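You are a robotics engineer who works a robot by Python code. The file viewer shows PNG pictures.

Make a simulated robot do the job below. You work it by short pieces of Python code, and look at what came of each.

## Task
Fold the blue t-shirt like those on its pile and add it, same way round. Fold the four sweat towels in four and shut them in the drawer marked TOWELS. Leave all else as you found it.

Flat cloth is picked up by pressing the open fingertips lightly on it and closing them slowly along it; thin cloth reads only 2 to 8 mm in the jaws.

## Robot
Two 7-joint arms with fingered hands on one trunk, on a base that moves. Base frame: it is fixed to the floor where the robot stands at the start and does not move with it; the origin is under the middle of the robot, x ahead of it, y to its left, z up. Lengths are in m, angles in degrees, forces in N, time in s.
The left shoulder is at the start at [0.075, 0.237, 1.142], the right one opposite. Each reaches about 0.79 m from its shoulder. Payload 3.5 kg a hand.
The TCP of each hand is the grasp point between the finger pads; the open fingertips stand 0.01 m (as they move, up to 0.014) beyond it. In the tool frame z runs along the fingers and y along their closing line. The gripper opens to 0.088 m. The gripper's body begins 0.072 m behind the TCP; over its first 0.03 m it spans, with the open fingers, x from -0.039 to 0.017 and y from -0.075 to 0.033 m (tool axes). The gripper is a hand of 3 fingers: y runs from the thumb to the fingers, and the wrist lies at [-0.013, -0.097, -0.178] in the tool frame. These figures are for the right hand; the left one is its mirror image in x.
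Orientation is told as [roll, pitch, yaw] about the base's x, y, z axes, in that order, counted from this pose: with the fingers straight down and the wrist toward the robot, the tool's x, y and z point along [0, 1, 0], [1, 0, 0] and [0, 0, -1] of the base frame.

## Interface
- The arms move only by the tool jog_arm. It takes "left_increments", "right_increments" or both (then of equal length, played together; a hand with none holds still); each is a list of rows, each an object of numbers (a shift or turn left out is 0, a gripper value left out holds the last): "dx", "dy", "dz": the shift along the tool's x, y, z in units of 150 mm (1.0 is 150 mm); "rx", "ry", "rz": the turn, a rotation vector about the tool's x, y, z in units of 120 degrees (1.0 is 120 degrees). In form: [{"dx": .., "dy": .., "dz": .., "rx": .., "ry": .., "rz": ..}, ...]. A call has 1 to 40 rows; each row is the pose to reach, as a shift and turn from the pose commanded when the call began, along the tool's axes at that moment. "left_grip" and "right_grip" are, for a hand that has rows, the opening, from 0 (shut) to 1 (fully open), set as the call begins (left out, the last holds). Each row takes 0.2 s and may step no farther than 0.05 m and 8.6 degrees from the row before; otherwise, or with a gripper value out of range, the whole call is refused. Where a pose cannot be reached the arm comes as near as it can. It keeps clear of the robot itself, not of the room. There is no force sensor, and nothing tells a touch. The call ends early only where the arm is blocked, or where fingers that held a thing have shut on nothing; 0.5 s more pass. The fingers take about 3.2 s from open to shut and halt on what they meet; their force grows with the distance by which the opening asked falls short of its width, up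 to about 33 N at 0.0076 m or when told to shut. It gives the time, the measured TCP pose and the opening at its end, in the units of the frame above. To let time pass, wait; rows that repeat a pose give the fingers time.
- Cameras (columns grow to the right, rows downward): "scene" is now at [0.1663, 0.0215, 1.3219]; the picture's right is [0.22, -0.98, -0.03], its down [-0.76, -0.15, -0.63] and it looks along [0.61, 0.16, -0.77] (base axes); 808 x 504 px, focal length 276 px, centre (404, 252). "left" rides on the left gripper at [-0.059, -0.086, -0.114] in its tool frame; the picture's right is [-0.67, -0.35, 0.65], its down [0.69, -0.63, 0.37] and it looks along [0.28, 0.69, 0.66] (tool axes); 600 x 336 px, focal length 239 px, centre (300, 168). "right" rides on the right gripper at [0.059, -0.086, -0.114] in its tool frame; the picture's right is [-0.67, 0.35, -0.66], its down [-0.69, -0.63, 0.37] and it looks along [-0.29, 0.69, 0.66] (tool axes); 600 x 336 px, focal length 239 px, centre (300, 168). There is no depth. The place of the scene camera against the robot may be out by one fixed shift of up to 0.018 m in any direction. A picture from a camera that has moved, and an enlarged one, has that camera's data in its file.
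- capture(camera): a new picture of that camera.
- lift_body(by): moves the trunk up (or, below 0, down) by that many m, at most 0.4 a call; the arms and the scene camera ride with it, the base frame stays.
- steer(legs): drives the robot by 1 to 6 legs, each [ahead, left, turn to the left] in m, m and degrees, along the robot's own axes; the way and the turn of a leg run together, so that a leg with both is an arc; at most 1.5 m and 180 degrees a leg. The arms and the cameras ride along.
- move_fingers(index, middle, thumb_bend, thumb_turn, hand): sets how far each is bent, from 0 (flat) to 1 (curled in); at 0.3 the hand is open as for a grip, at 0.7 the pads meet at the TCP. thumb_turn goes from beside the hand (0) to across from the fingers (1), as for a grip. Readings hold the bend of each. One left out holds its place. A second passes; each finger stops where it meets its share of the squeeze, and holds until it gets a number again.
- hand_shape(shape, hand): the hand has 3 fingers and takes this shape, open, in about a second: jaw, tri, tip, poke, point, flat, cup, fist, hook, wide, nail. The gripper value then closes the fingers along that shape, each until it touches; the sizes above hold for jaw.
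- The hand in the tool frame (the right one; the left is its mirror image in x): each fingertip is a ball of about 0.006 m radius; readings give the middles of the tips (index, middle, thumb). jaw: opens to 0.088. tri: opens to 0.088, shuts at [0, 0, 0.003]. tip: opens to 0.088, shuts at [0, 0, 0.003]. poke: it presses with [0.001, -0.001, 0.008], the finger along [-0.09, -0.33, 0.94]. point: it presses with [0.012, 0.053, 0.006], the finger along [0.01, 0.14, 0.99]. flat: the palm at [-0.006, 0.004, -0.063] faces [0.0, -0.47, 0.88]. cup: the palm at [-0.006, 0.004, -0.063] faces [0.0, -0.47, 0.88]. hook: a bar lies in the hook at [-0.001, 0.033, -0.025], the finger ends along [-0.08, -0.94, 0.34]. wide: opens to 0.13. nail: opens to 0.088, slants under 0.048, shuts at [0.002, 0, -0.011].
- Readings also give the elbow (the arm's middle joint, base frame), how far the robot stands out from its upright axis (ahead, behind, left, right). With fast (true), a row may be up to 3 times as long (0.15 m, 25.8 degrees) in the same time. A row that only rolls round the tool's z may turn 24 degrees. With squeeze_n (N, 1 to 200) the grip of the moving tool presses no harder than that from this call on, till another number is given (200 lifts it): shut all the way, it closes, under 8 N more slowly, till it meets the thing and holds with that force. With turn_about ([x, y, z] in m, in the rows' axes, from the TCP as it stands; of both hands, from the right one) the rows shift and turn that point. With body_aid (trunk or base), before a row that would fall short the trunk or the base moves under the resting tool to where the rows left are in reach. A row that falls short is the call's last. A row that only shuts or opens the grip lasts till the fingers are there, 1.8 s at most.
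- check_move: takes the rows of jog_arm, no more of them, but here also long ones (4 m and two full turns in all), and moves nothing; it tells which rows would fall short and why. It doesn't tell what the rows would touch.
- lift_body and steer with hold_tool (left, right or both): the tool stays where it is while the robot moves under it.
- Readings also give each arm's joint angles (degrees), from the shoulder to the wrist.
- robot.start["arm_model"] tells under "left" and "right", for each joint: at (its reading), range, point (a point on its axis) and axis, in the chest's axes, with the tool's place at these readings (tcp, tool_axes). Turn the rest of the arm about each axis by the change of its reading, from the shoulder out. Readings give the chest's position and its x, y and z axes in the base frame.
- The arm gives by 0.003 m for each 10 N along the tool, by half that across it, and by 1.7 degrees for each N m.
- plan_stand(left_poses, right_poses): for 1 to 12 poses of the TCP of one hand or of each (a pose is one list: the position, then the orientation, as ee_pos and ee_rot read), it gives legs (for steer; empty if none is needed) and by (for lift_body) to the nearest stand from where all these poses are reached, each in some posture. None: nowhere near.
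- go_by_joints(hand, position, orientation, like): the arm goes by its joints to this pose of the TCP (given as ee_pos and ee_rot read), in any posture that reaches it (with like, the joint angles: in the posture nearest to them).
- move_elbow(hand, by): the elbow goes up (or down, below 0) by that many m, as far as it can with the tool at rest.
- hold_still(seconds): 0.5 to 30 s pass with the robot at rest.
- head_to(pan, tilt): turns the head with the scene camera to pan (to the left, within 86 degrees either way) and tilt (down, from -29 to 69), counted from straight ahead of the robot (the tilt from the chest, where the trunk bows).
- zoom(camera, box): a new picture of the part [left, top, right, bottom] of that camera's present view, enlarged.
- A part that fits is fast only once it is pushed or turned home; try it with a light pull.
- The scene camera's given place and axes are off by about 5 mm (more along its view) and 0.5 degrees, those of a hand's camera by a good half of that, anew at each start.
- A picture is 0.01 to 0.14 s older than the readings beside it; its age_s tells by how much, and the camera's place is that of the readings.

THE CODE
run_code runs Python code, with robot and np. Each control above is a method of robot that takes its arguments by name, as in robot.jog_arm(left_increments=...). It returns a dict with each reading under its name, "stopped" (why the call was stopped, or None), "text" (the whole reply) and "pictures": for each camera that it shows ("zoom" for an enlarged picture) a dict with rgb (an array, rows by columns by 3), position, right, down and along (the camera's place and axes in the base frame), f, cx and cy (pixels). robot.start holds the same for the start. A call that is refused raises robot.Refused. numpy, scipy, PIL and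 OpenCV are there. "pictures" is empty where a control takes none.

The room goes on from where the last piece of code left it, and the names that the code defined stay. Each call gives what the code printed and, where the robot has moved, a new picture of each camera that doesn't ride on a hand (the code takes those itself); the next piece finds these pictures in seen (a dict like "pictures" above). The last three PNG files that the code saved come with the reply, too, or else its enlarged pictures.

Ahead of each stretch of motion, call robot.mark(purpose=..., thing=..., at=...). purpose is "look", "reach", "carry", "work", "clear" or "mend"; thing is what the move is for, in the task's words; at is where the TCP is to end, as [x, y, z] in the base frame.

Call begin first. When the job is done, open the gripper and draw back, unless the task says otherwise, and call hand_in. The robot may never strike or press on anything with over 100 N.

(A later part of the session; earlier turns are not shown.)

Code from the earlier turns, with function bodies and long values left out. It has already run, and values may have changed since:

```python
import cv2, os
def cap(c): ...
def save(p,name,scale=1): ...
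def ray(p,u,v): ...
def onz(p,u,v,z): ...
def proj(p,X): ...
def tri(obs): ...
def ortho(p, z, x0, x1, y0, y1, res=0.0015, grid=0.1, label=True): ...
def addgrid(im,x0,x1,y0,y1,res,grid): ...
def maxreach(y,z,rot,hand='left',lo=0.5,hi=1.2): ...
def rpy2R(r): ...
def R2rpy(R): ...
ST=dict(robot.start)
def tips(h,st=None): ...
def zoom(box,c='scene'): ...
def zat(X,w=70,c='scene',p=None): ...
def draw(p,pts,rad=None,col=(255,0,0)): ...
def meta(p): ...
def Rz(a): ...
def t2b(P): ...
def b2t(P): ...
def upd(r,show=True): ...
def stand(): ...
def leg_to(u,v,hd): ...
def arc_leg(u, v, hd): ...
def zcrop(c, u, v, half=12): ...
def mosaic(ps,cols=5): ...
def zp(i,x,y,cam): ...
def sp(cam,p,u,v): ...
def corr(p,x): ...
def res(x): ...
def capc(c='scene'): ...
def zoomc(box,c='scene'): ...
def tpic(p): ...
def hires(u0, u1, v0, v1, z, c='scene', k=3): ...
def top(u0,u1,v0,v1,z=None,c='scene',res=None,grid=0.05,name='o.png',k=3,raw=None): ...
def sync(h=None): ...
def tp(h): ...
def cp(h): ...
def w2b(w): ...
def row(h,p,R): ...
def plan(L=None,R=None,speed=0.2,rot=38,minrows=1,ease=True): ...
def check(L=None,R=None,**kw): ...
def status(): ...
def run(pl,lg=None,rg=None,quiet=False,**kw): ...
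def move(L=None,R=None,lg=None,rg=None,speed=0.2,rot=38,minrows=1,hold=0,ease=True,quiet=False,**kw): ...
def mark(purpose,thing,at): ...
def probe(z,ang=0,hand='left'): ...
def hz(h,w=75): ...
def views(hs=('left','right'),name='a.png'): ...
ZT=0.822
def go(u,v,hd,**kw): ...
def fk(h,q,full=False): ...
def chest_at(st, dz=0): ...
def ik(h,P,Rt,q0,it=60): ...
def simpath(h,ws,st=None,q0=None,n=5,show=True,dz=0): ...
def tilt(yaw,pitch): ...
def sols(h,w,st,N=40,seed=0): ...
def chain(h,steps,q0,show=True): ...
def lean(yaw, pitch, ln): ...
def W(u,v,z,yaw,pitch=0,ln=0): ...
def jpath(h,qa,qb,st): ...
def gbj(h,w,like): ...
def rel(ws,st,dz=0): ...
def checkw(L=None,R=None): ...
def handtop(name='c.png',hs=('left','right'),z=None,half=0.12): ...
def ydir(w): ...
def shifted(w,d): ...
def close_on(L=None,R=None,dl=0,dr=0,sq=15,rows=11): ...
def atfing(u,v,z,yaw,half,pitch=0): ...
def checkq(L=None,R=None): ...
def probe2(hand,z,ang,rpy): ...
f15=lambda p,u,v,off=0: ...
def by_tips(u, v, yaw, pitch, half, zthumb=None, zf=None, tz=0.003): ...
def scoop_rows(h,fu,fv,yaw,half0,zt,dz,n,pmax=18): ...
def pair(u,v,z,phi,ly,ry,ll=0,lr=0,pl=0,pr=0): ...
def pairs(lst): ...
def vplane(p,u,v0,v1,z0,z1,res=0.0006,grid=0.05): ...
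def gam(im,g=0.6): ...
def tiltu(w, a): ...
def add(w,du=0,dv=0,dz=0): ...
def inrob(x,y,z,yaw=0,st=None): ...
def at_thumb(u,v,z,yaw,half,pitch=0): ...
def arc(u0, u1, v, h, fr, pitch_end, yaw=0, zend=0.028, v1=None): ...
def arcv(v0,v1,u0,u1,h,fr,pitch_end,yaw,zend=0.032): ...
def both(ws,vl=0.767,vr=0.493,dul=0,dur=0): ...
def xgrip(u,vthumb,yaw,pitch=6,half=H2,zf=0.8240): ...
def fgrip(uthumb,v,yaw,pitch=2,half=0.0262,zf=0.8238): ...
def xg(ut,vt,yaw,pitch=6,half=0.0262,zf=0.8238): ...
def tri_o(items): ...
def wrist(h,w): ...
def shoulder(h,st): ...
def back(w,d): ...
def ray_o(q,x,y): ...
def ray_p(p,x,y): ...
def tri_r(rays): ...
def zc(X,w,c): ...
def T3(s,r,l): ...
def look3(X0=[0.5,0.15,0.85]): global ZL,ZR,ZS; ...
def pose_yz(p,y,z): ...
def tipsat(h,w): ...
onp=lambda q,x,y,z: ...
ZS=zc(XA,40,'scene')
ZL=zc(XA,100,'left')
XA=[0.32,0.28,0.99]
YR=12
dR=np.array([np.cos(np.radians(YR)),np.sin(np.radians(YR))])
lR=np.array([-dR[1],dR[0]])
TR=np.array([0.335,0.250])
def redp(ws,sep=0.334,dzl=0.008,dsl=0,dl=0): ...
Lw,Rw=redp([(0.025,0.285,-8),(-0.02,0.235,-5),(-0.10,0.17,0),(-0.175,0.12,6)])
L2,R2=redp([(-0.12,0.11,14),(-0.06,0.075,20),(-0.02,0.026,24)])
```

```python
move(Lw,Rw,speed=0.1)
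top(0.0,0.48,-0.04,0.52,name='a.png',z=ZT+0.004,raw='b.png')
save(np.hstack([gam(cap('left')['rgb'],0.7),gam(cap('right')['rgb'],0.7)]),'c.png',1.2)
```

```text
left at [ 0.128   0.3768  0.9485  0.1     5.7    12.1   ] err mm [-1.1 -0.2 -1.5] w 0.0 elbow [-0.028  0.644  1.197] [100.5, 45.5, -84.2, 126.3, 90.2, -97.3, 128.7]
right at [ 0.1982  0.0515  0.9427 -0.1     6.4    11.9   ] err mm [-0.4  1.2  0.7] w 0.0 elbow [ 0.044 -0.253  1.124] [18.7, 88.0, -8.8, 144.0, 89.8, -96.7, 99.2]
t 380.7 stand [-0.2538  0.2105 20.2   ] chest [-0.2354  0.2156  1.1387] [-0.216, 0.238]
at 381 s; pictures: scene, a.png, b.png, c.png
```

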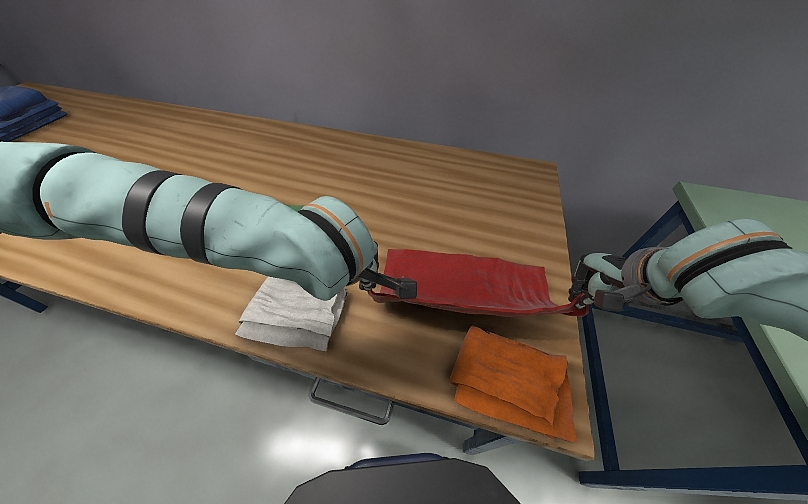

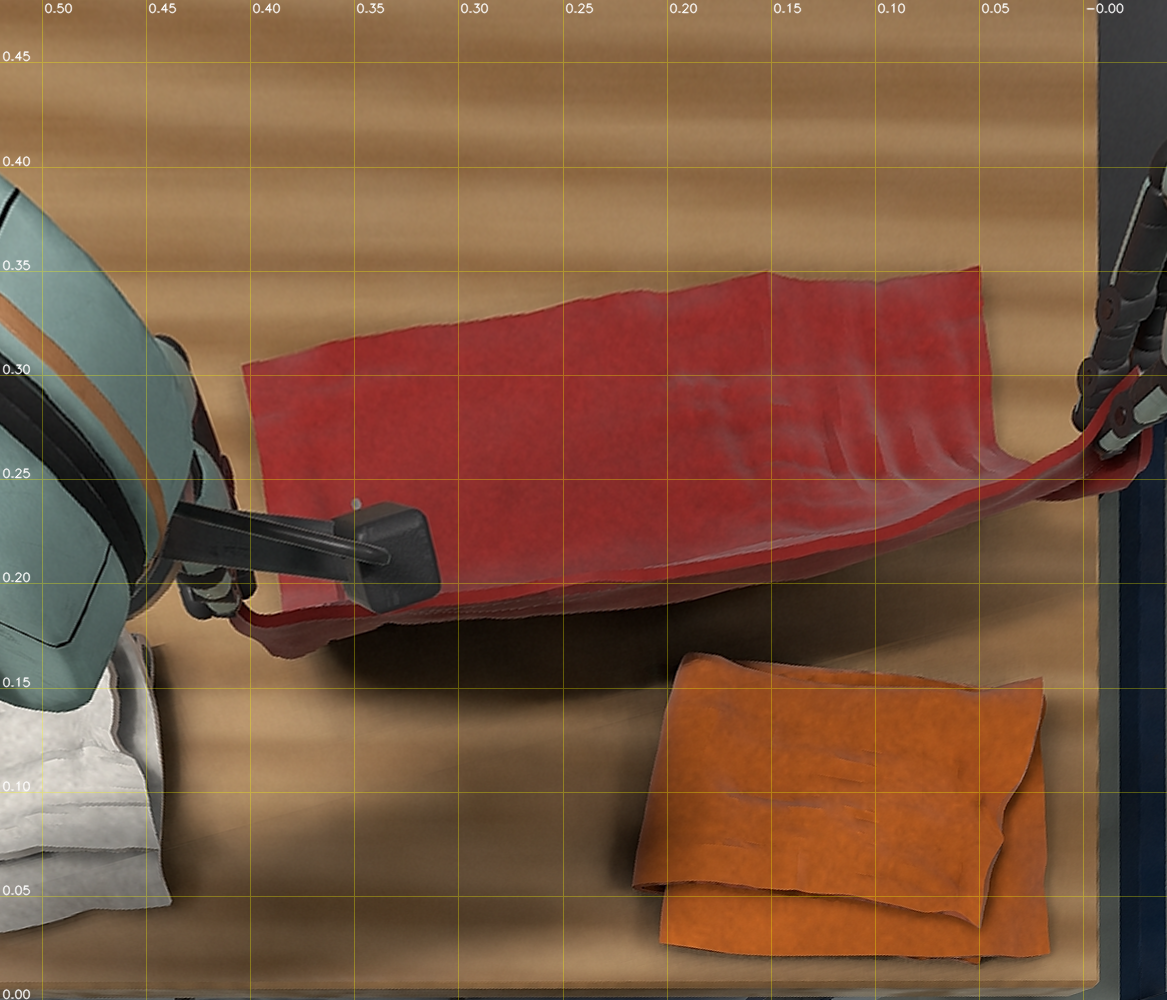

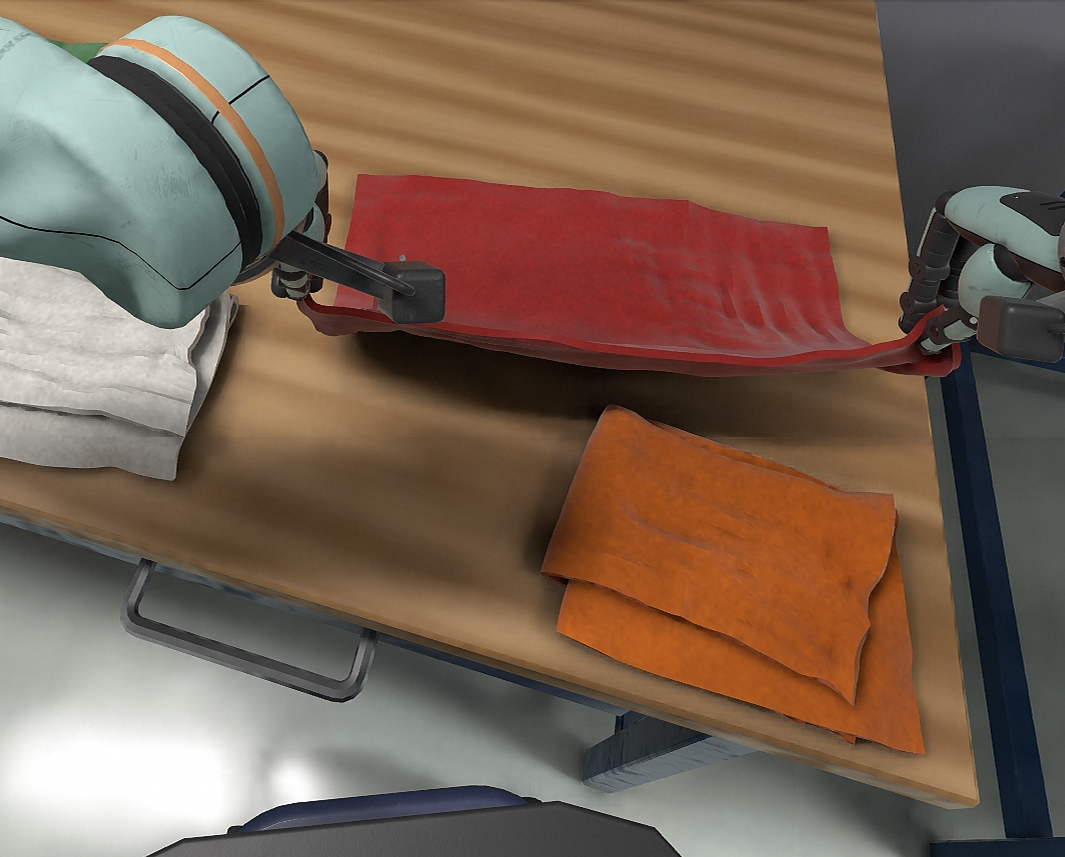

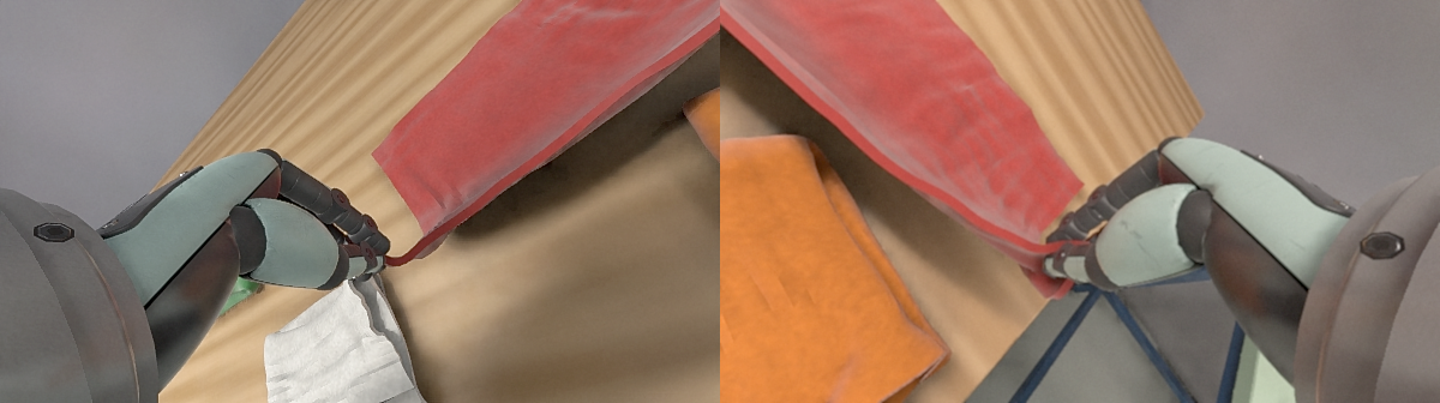

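```python
Lw=[W(0.18,0.385,ZT+0.118,10,11),W(0.25,0.394,ZT+0.08,9,15),W(0.293,0.399,ZT+0.028,8,17)]
Rw=[W(0.235,0.056,ZT+0.108,10,14),W(0.288,0.062,ZT+0.072,9,21),W(0.322,0.067,ZT+0.026,8,26)]
if check(Lw,Rw,speed=0.1): move(Lw,Rw,speed=0.1)
top(0.1,0.42,-0.02,0.46,name='a.png',z=ZT+0.006)
views(name='b.png')
```

```text
12 rows: every row is in reach
left at [ 0.2919  0.3987  0.8493  0.1    16.7     8.2   ] err mm [-1.1 -0.3 -0.7] w 0.0 elbow [0.016 0.57  1.104] [88.1, 24.5, -79.3, 68.3, 90.9, -79.4, 77.1]
right at [ 0.3206  0.0674  0.8476  0.1    26.2     7.9   ] err mm [-1.4  0.4 -0.4] w 0.0 elbow [ 0.12  -0.161  1.034] [42.7, 62.8, -31.5, 98.4, 96.2, -106.8, 79.9]
t 383.9 stand [-0.2538  0.2105 20.2   ] chest [-0.2346  0.2154  1.1396] [-0.216, 0.238]
at 384 s; pictures: scene, a.png, b.png
```

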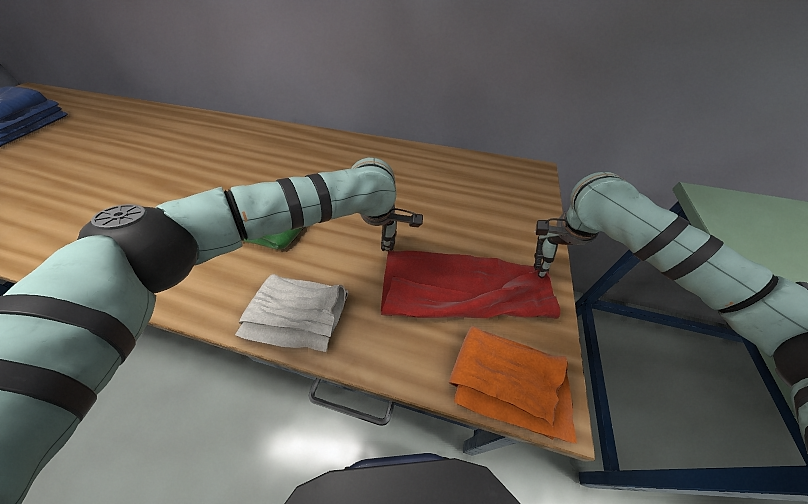

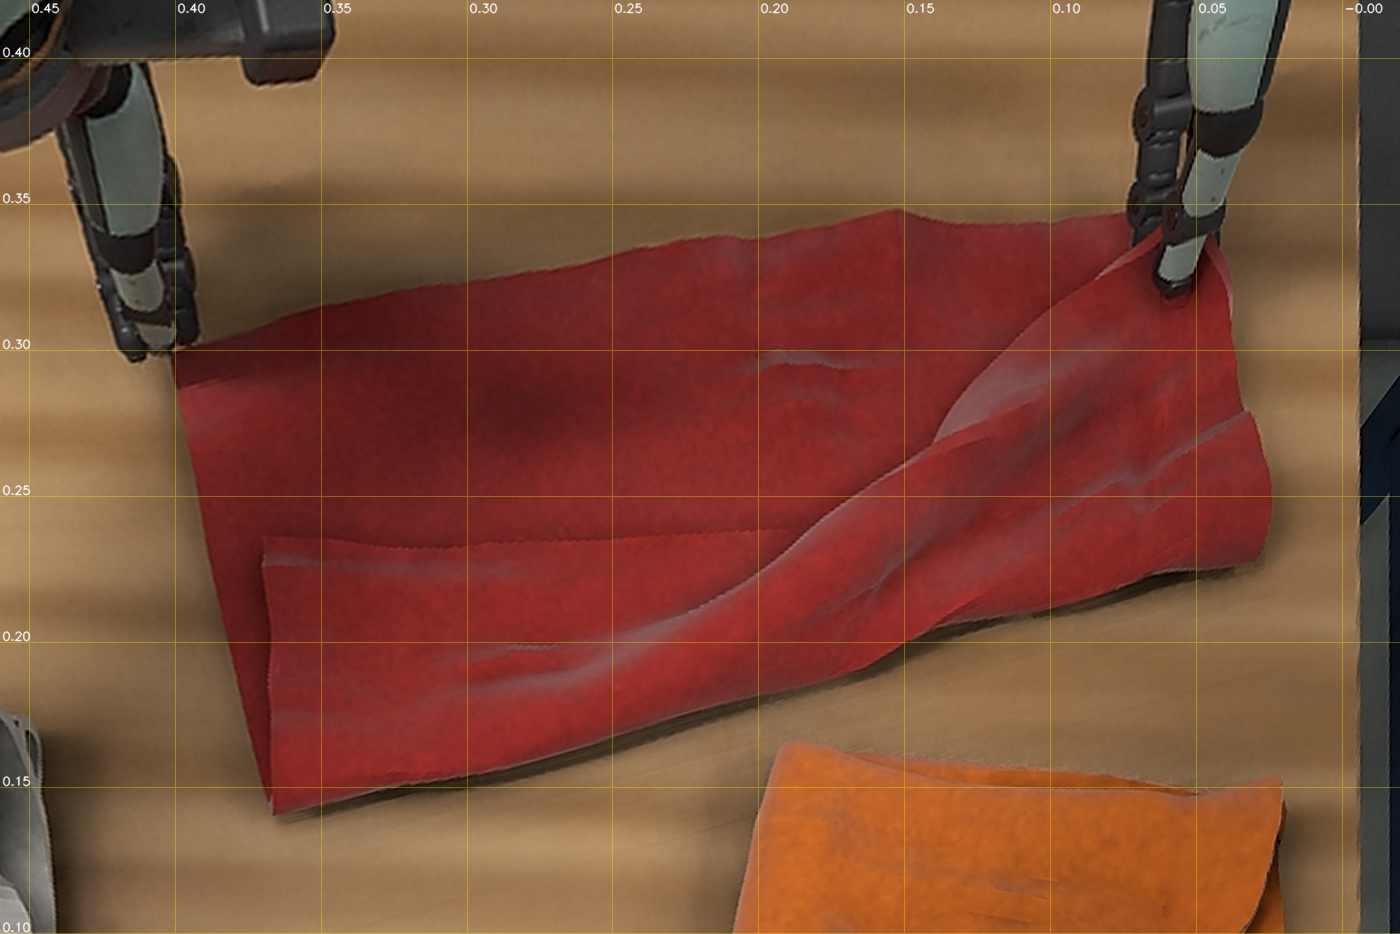

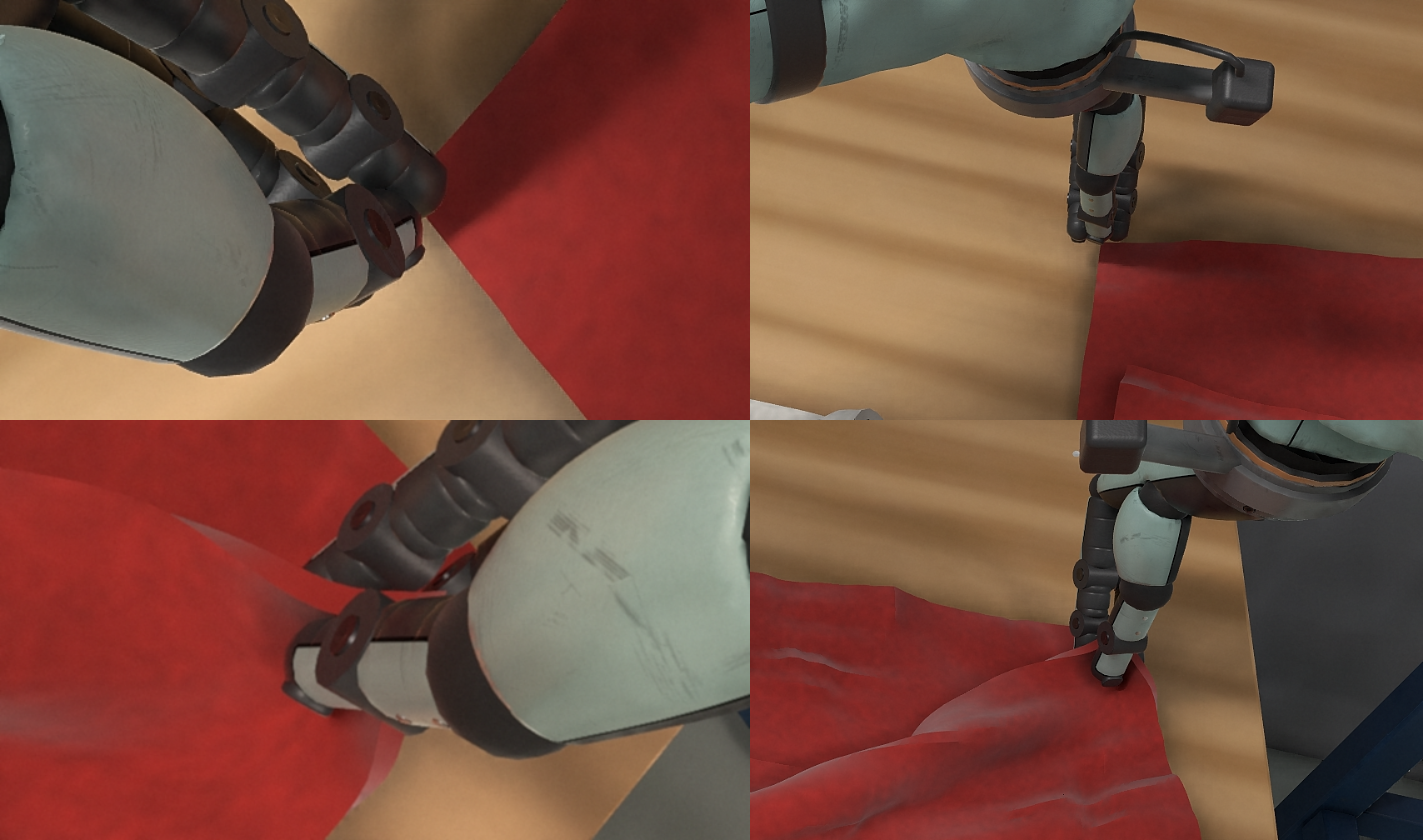

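```python
gl=fgrip(0.195,0.335,0,pitch=1.5,half=0.0262,zf=0.8290)
Lw=[W(0.26,0.368,ZT+0.042,4,9),add(gl,dz=0.02)]
mark('mend','red towel',gl)
if check(Lw,None,speed=0.08): move(Lw,None,lg=0.48,speed=0.08)
save(ortho(tpic(capc('left')),0.830,0.14,0.32,0.22,0.44,0.0002,0.02),'a.png')
save(cv2.resize(gam(zc([0.22,0.335,0.83],110,'left')['rgb'],0.6),None,fx=2,fy=2),'b.png')
```

```text
8 rows: every row is in reach
left at [0.2202 0.3343 0.8525 0.1    1.1    0.2   ] err mm [-1.1 -0.7 -0.9] w 0.0428 elbow [0.001 0.599 1.097] [85.5, 30.0, -83.8, 101.6, 65.6, -82.0, 104.0]
right at [ 0.3207  0.0674  0.8477  0.1    26.1     7.8   ] err mm [-1.3  0.4 -0.3] w 0.0 elbow [ 0.12  -0.161  1.034] [42.7, 62.7, -31.4, 98.4, 96.2, -106.7, 79.9]
t 386.1 stand [-0.2538  0.2105 20.2   ] chest [-0.2348  0.2154  1.1396] [-0.216, 0.238]
at 386 s; pictures: scene, a.png, b.png
```

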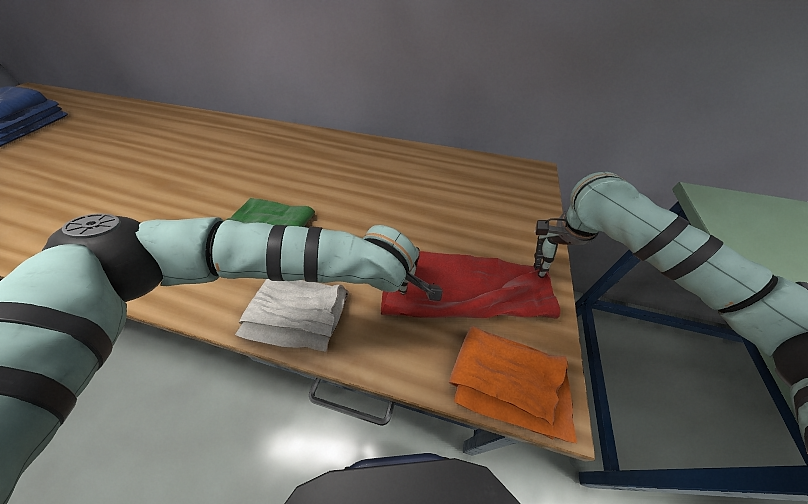

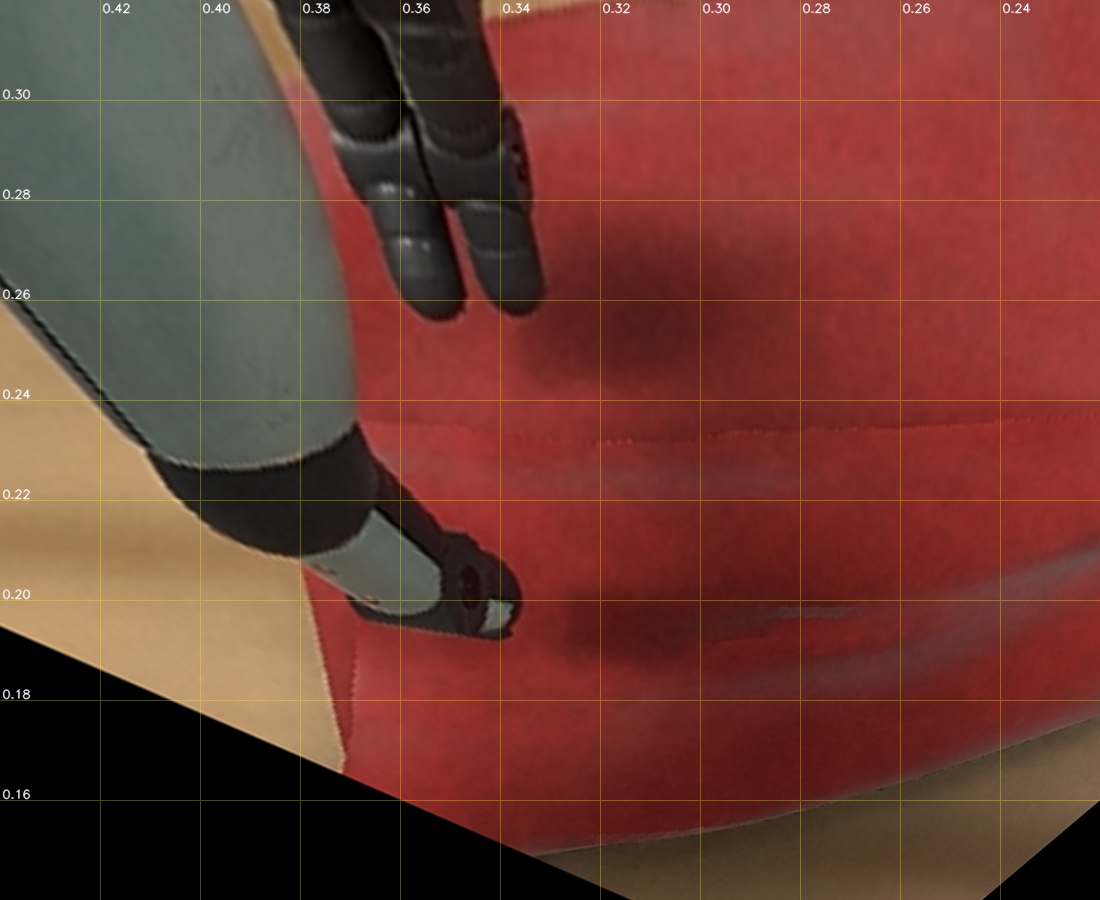

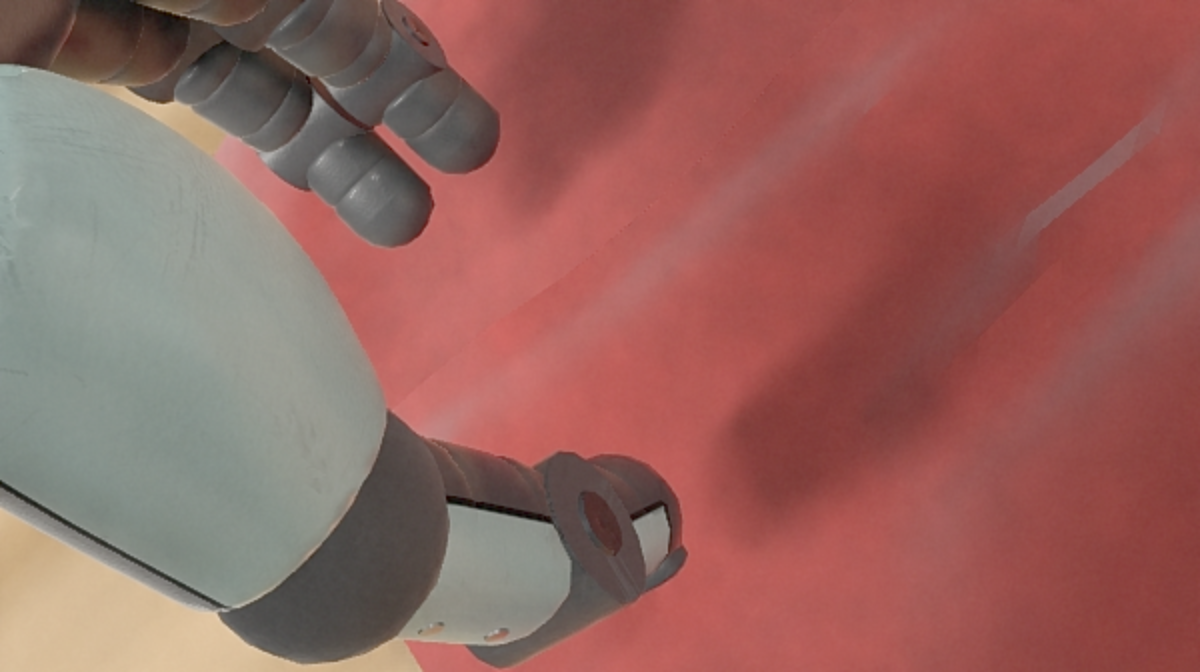

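```python
gl=fgrip(0.196,0.336,0,pitch=0.3,half=0.027,zf=0.8292)
move([gl],None,speed=0.05)
print(b2t(tips('left')).round(4))
save(cv2.resize(gam(zc([0.22,0.335,0.83],90,'left')['rgb'],0.6),None,fx=2,fy=2),'b.png')
```

```text
left at [ 0.2215  0.3352  0.8339 -0.1     0.2     0.2   ] err mm [-1.5 -0.8  0.9] w 0.0431 elbow [-0.002  0.598  1.082] [83.1, 29.2, -84.6, 100.2, 61.3, -80.2, 104.0]
right at [ 0.3204  0.0673  0.848   0.1    26.1     7.8   ] err mm [-1.6  0.3  0. ] w 0.0 elbow [ 0.12  -0.161  1.034] [42.7, 62.7, -31.4, 98.3, 96.1, -106.7, 79.9]
t 387.1 stand [-0.2538  0.2105 20.2   ] chest [-0.2355  0.2153  1.1397] [-0.216, 0.238]
[[0.2486 0.33   0.8309]
 [0.2481 0.3451 0.8295]
 [0.194  0.3348 0.832 ]]
at 387 s; pictures: scene, b.png
```

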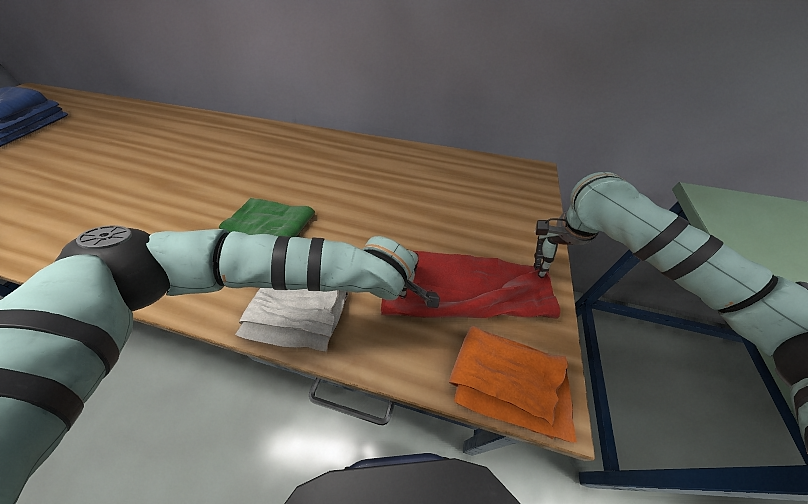

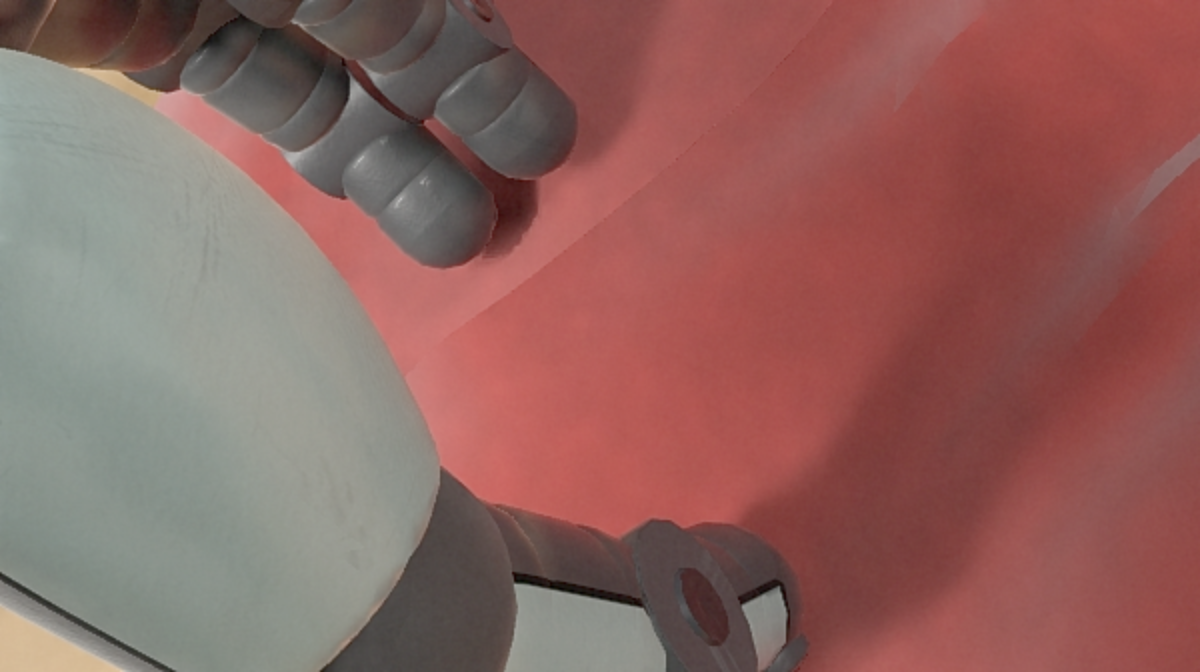

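```python
close_on(gl,None,dl=-0.018,rows=8)
print(b2t(tips('left')).round(4),ST['left_bend'])
a=cv2.resize(gam(zc([0.205,0.335,0.835],90,'left')['rgb'],0.6),None,fx=1.5,fy=1.5)
save(a,'a.png')
```

```text
left at [ 0.2048  0.3351  0.8343 -0.1     0.1     0.3   ] err mm [-0.3 -0.9  1.3] w 0.0028 elbow [-0.007  0.605  1.081] [82.4, 30.5, -84.9, 104.4, 60.8, -82.9, 107.2]
right at [ 0.3204  0.0672  0.8479  0.1    26.1     7.8   ] err mm [-1.6  0.2 -0.1] w 0.0 elbow [ 0.12  -0.161  1.034] [42.8, 62.7, -31.5, 98.3, 96.1, -106.8, 79.8]
t 389.1 stand [-0.2538  0.2105 20.2   ] chest [-0.2356  0.2151  1.1397] [-0.216, 0.238]
[[0.2115 0.3304 0.8308]
 [0.2099 0.3455 0.8301]
 [0.1932 0.3348 0.8308]] [0.68, 0.7, 0.66, 1.0]
at 390 s; pictures: scene, a.png
```

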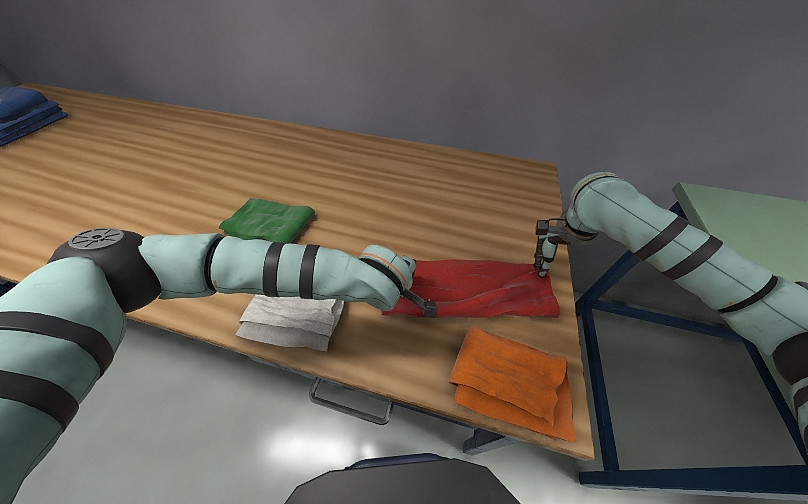

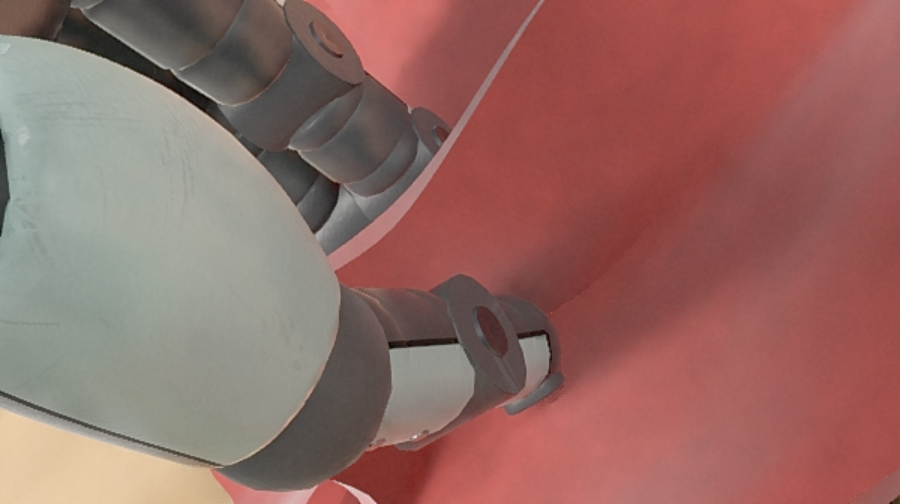

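```python
top(0.1,0.42,-0.02,0.46,name='a.png',z=ZT+0.006)
save(np.hstack([gam(cap('left')['rgb'],0.6),gam(cap('right')['rgb'],0.6)]),'b.png',1.3)
save(cv2.resize(gam(zc([0.22,0.33,0.84],45,'right')['rgb'],0.6),None,fx=2,fy=2),'c.png')
```

```text
at 390 s; pictures: a.png, b.png, c.png
```

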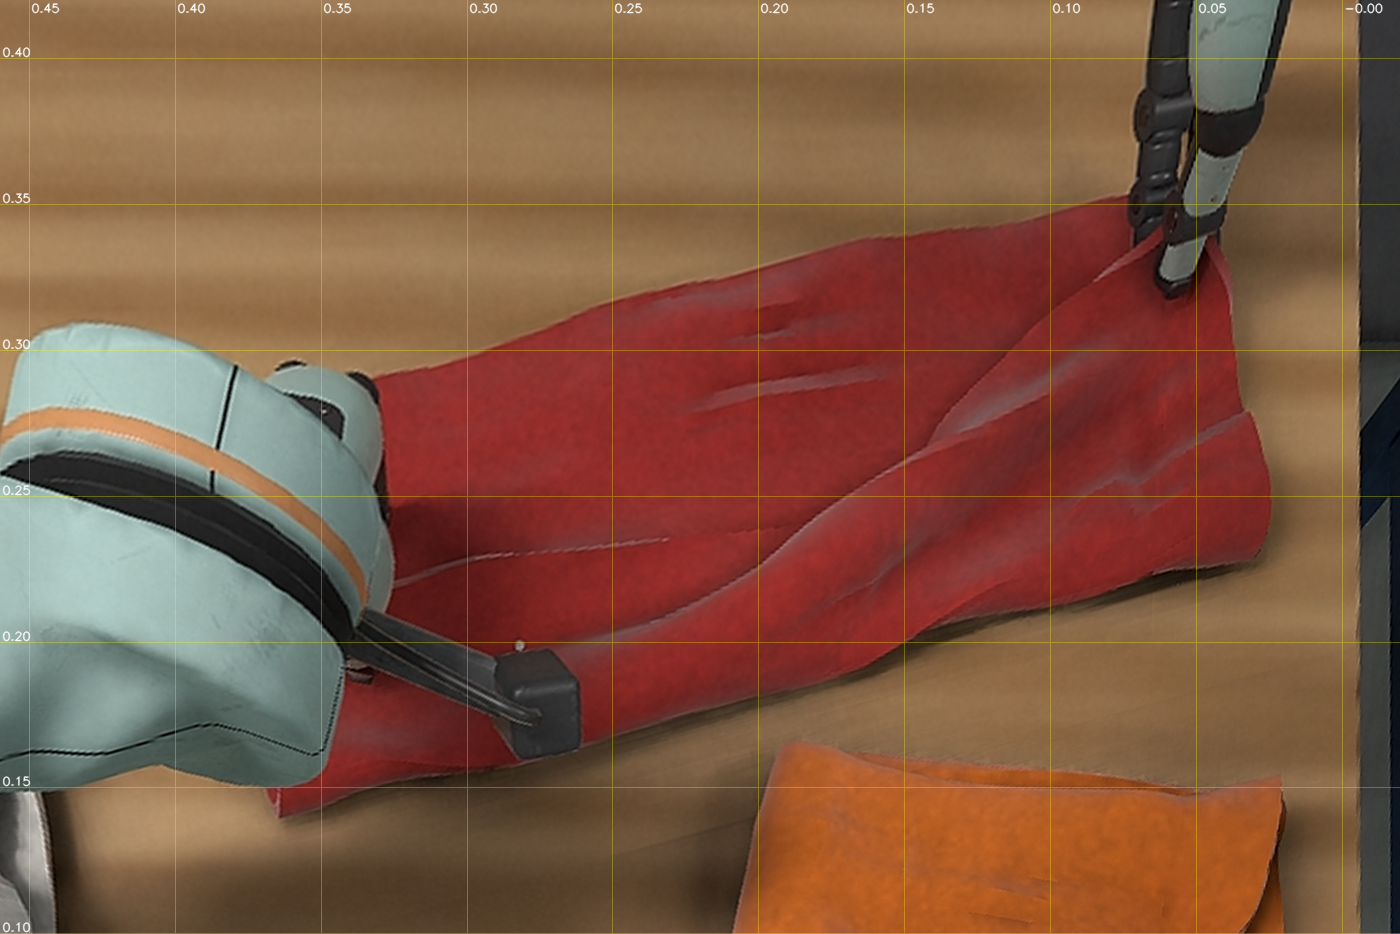

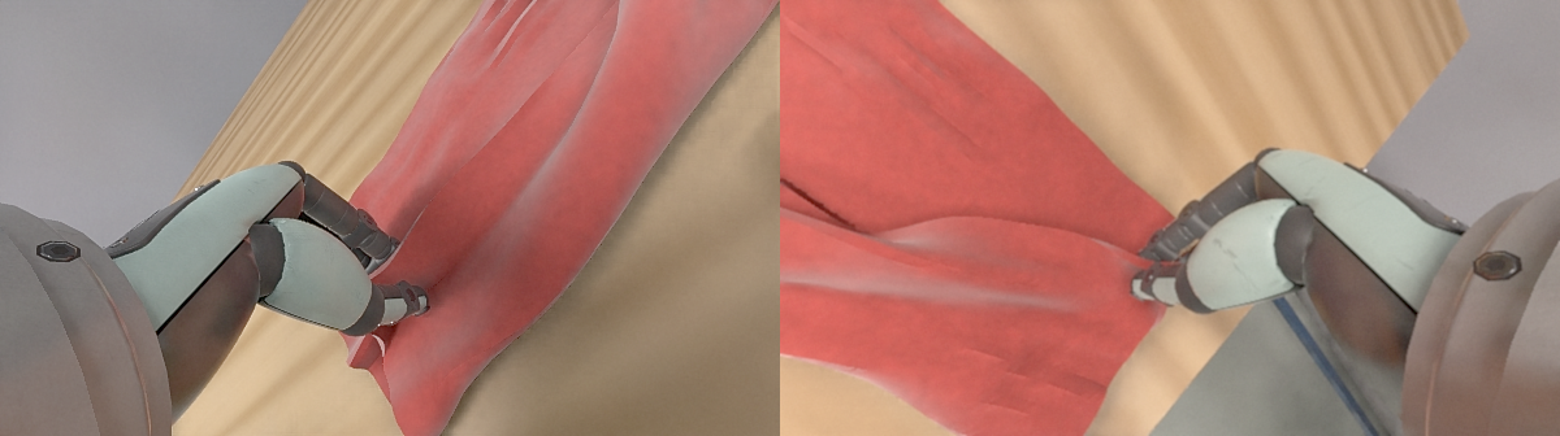

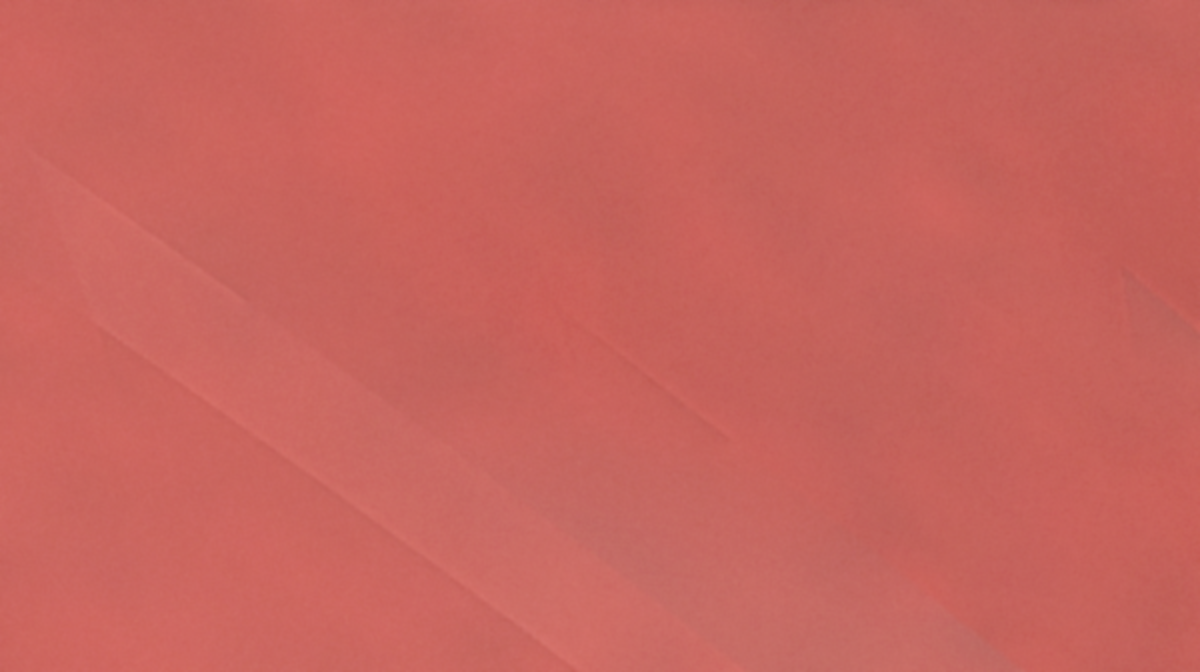

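```python
w=list(cp('left'))
move([add(w,du=-0.004,dz=0.003),add(w,du=-0.007,dz=0.010)],None,lg=0.17,minrows=5,ease=False)
print(b2t(tips('left')).round(4),ST['left_bend'])
top(0.1,0.42,0.1,0.46,name='a.png',z=ZT+0.006)
save(cv2.resize(gam(zc([0.205,0.335,0.835],110,'left')['rgb'],0.6),None,fx=2,fy=2),'b.png')
```

```text
left at [ 0.197   0.3353  0.8421 -0.1     0.1     0.2   ] err mm [-1.  -0.7 -0.9] w 0.0161 elbow [-0.007  0.608  1.085] [82.9, 31.4, -84.6, 107.0, 62.0, -84.8, 108.7]
right at [ 0.3206  0.0675  0.848   0.1    26.1     7.8   ] err mm [-1.4  0.5  0. ] w 0.0 elbow [ 0.12  -0.161  1.034] [42.7, 62.7, -31.4, 98.4, 96.2, -106.8, 79.9]
t 391.2 stand [-0.2538  0.2105 20.2   ] chest [-0.235   0.2155  1.1396] [-0.216, 0.238]
[[0.2117 0.3301 0.8394]
 [0.2109 0.3442 0.8388]
 [0.1818 0.3353 0.8394]] [0.63, 0.63, 0.63, 1.0]
at 391 s; pictures: scene, a.png, b.png
```

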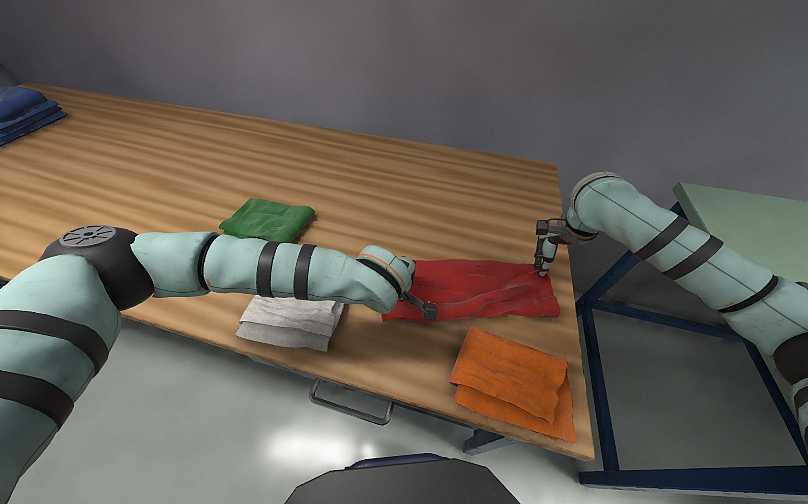

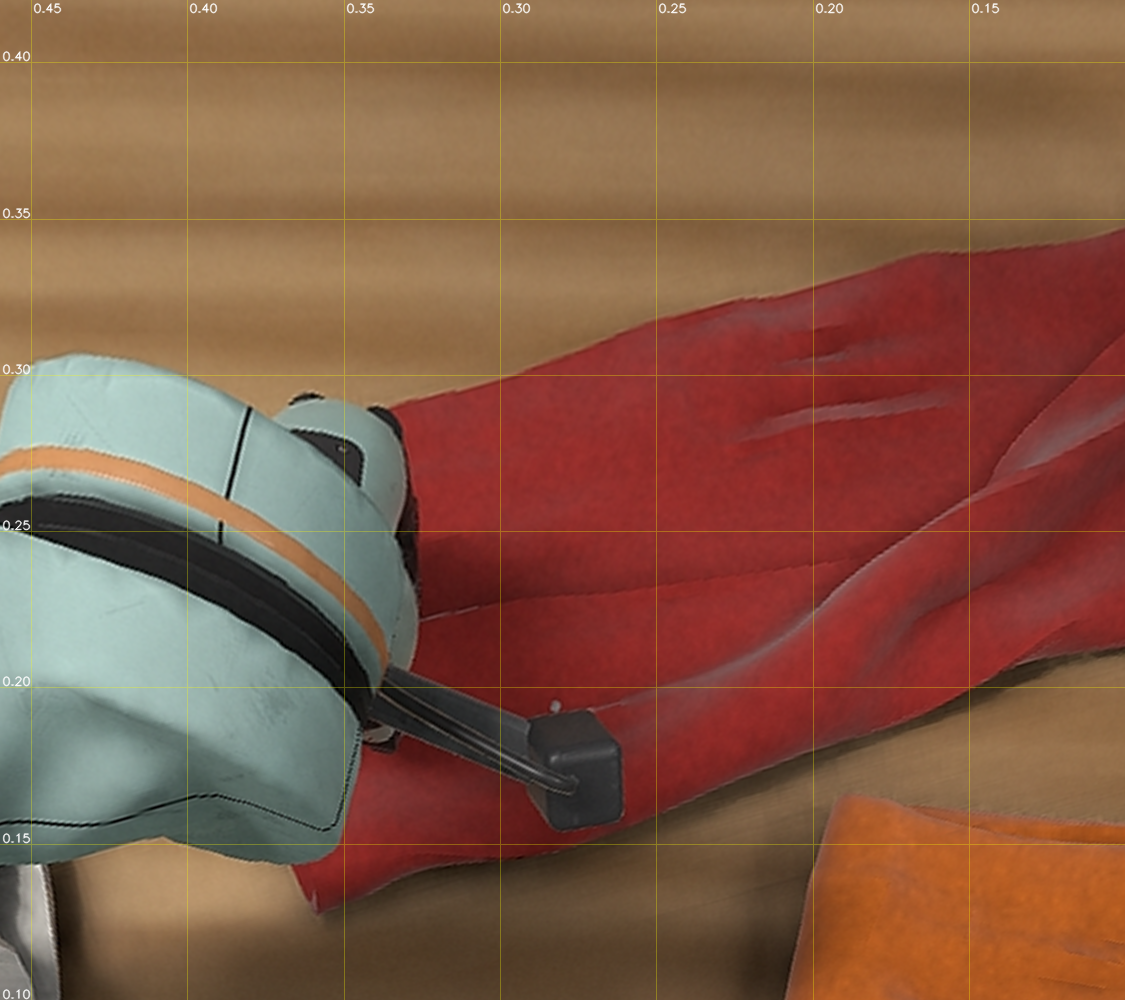

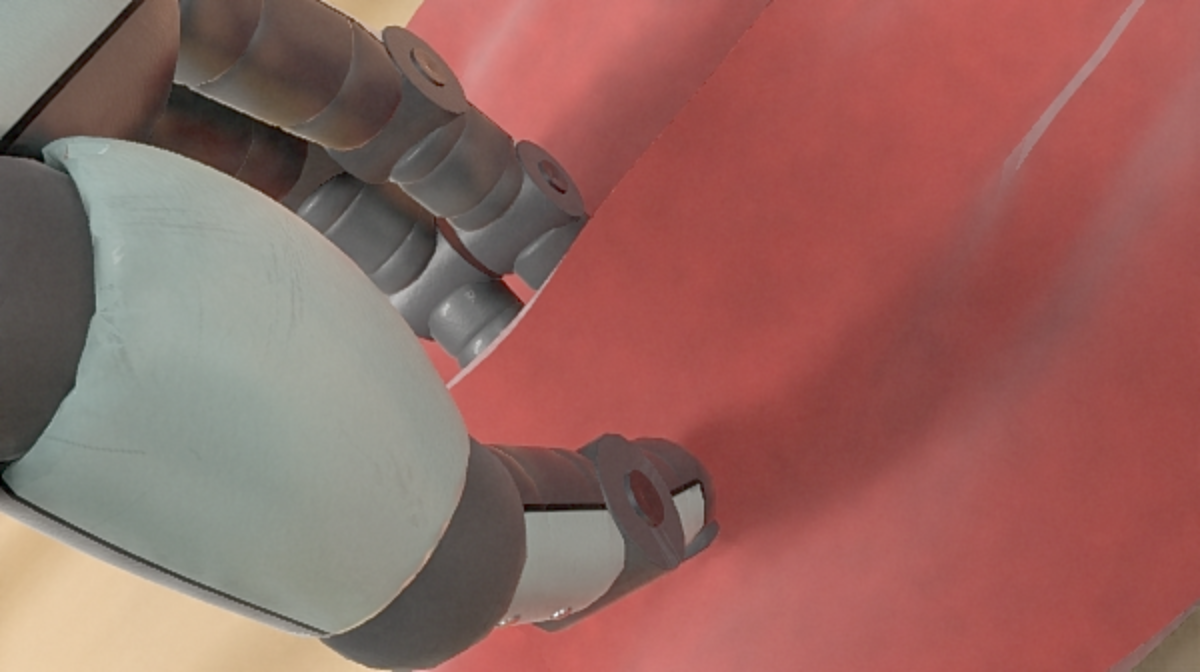

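```python
rows=[]
for i in range(1,8):
    a=i/7; half=0.0145+(0.029-0.0145)*min(1,max(0,(i-1.5)/4.5))
    w=fgrip(0.183,0.336,0,pitch=1.5,half=half,zf=0.8285 if i>1 else 0.833); rows.append(w)
run({'left':[w2b(w) for w in rows[:2]]},quiet=True)
run({'left':[w2b(w) for w in rows[2:]]},lg=0.52)
print(b2t(tips('left')).round(4),ST['left_bend'])
top(0.1,0.42,0.1,0.46,name='a.png',z=ZT+0.006)
save(cv2.resize(gam(zc([0.21,0.335,0.835],120,'left')['rgb'],0.6),None,fx=2,fy=2),'b.png')
```

```text
left at [ 0.2105  0.3355  0.8327 -0.3     1.3     0.2   ] err mm [-1.6 -0.5 -0.3] w 0.0291 elbow [-0.004  0.602  1.085] [83.4, 30.1, -85.3, 102.3, 62.5, -81.0, 105.4]
right at [ 0.3206  0.0675  0.8478  0.1    26.1     7.8   ] err mm [-1.4  0.5 -0.2] w 0.0 elbow [ 0.12  -0.161  1.034] [42.8, 62.7, -31.4, 98.3, 96.2, -106.8, 79.9]
t 393.4 stand [-0.2538  0.2105 20.2   ] chest [-0.2351  0.2154  1.1393] [-0.216, 0.238]
[[0.227  0.3309 0.8311]
 [0.2283 0.3449 0.8299]
 [0.1973 0.3344 0.8324]] [0.63, 0.6, 0.6, 1.0]
at 393 s; pictures: scene, a.png, b.png
```

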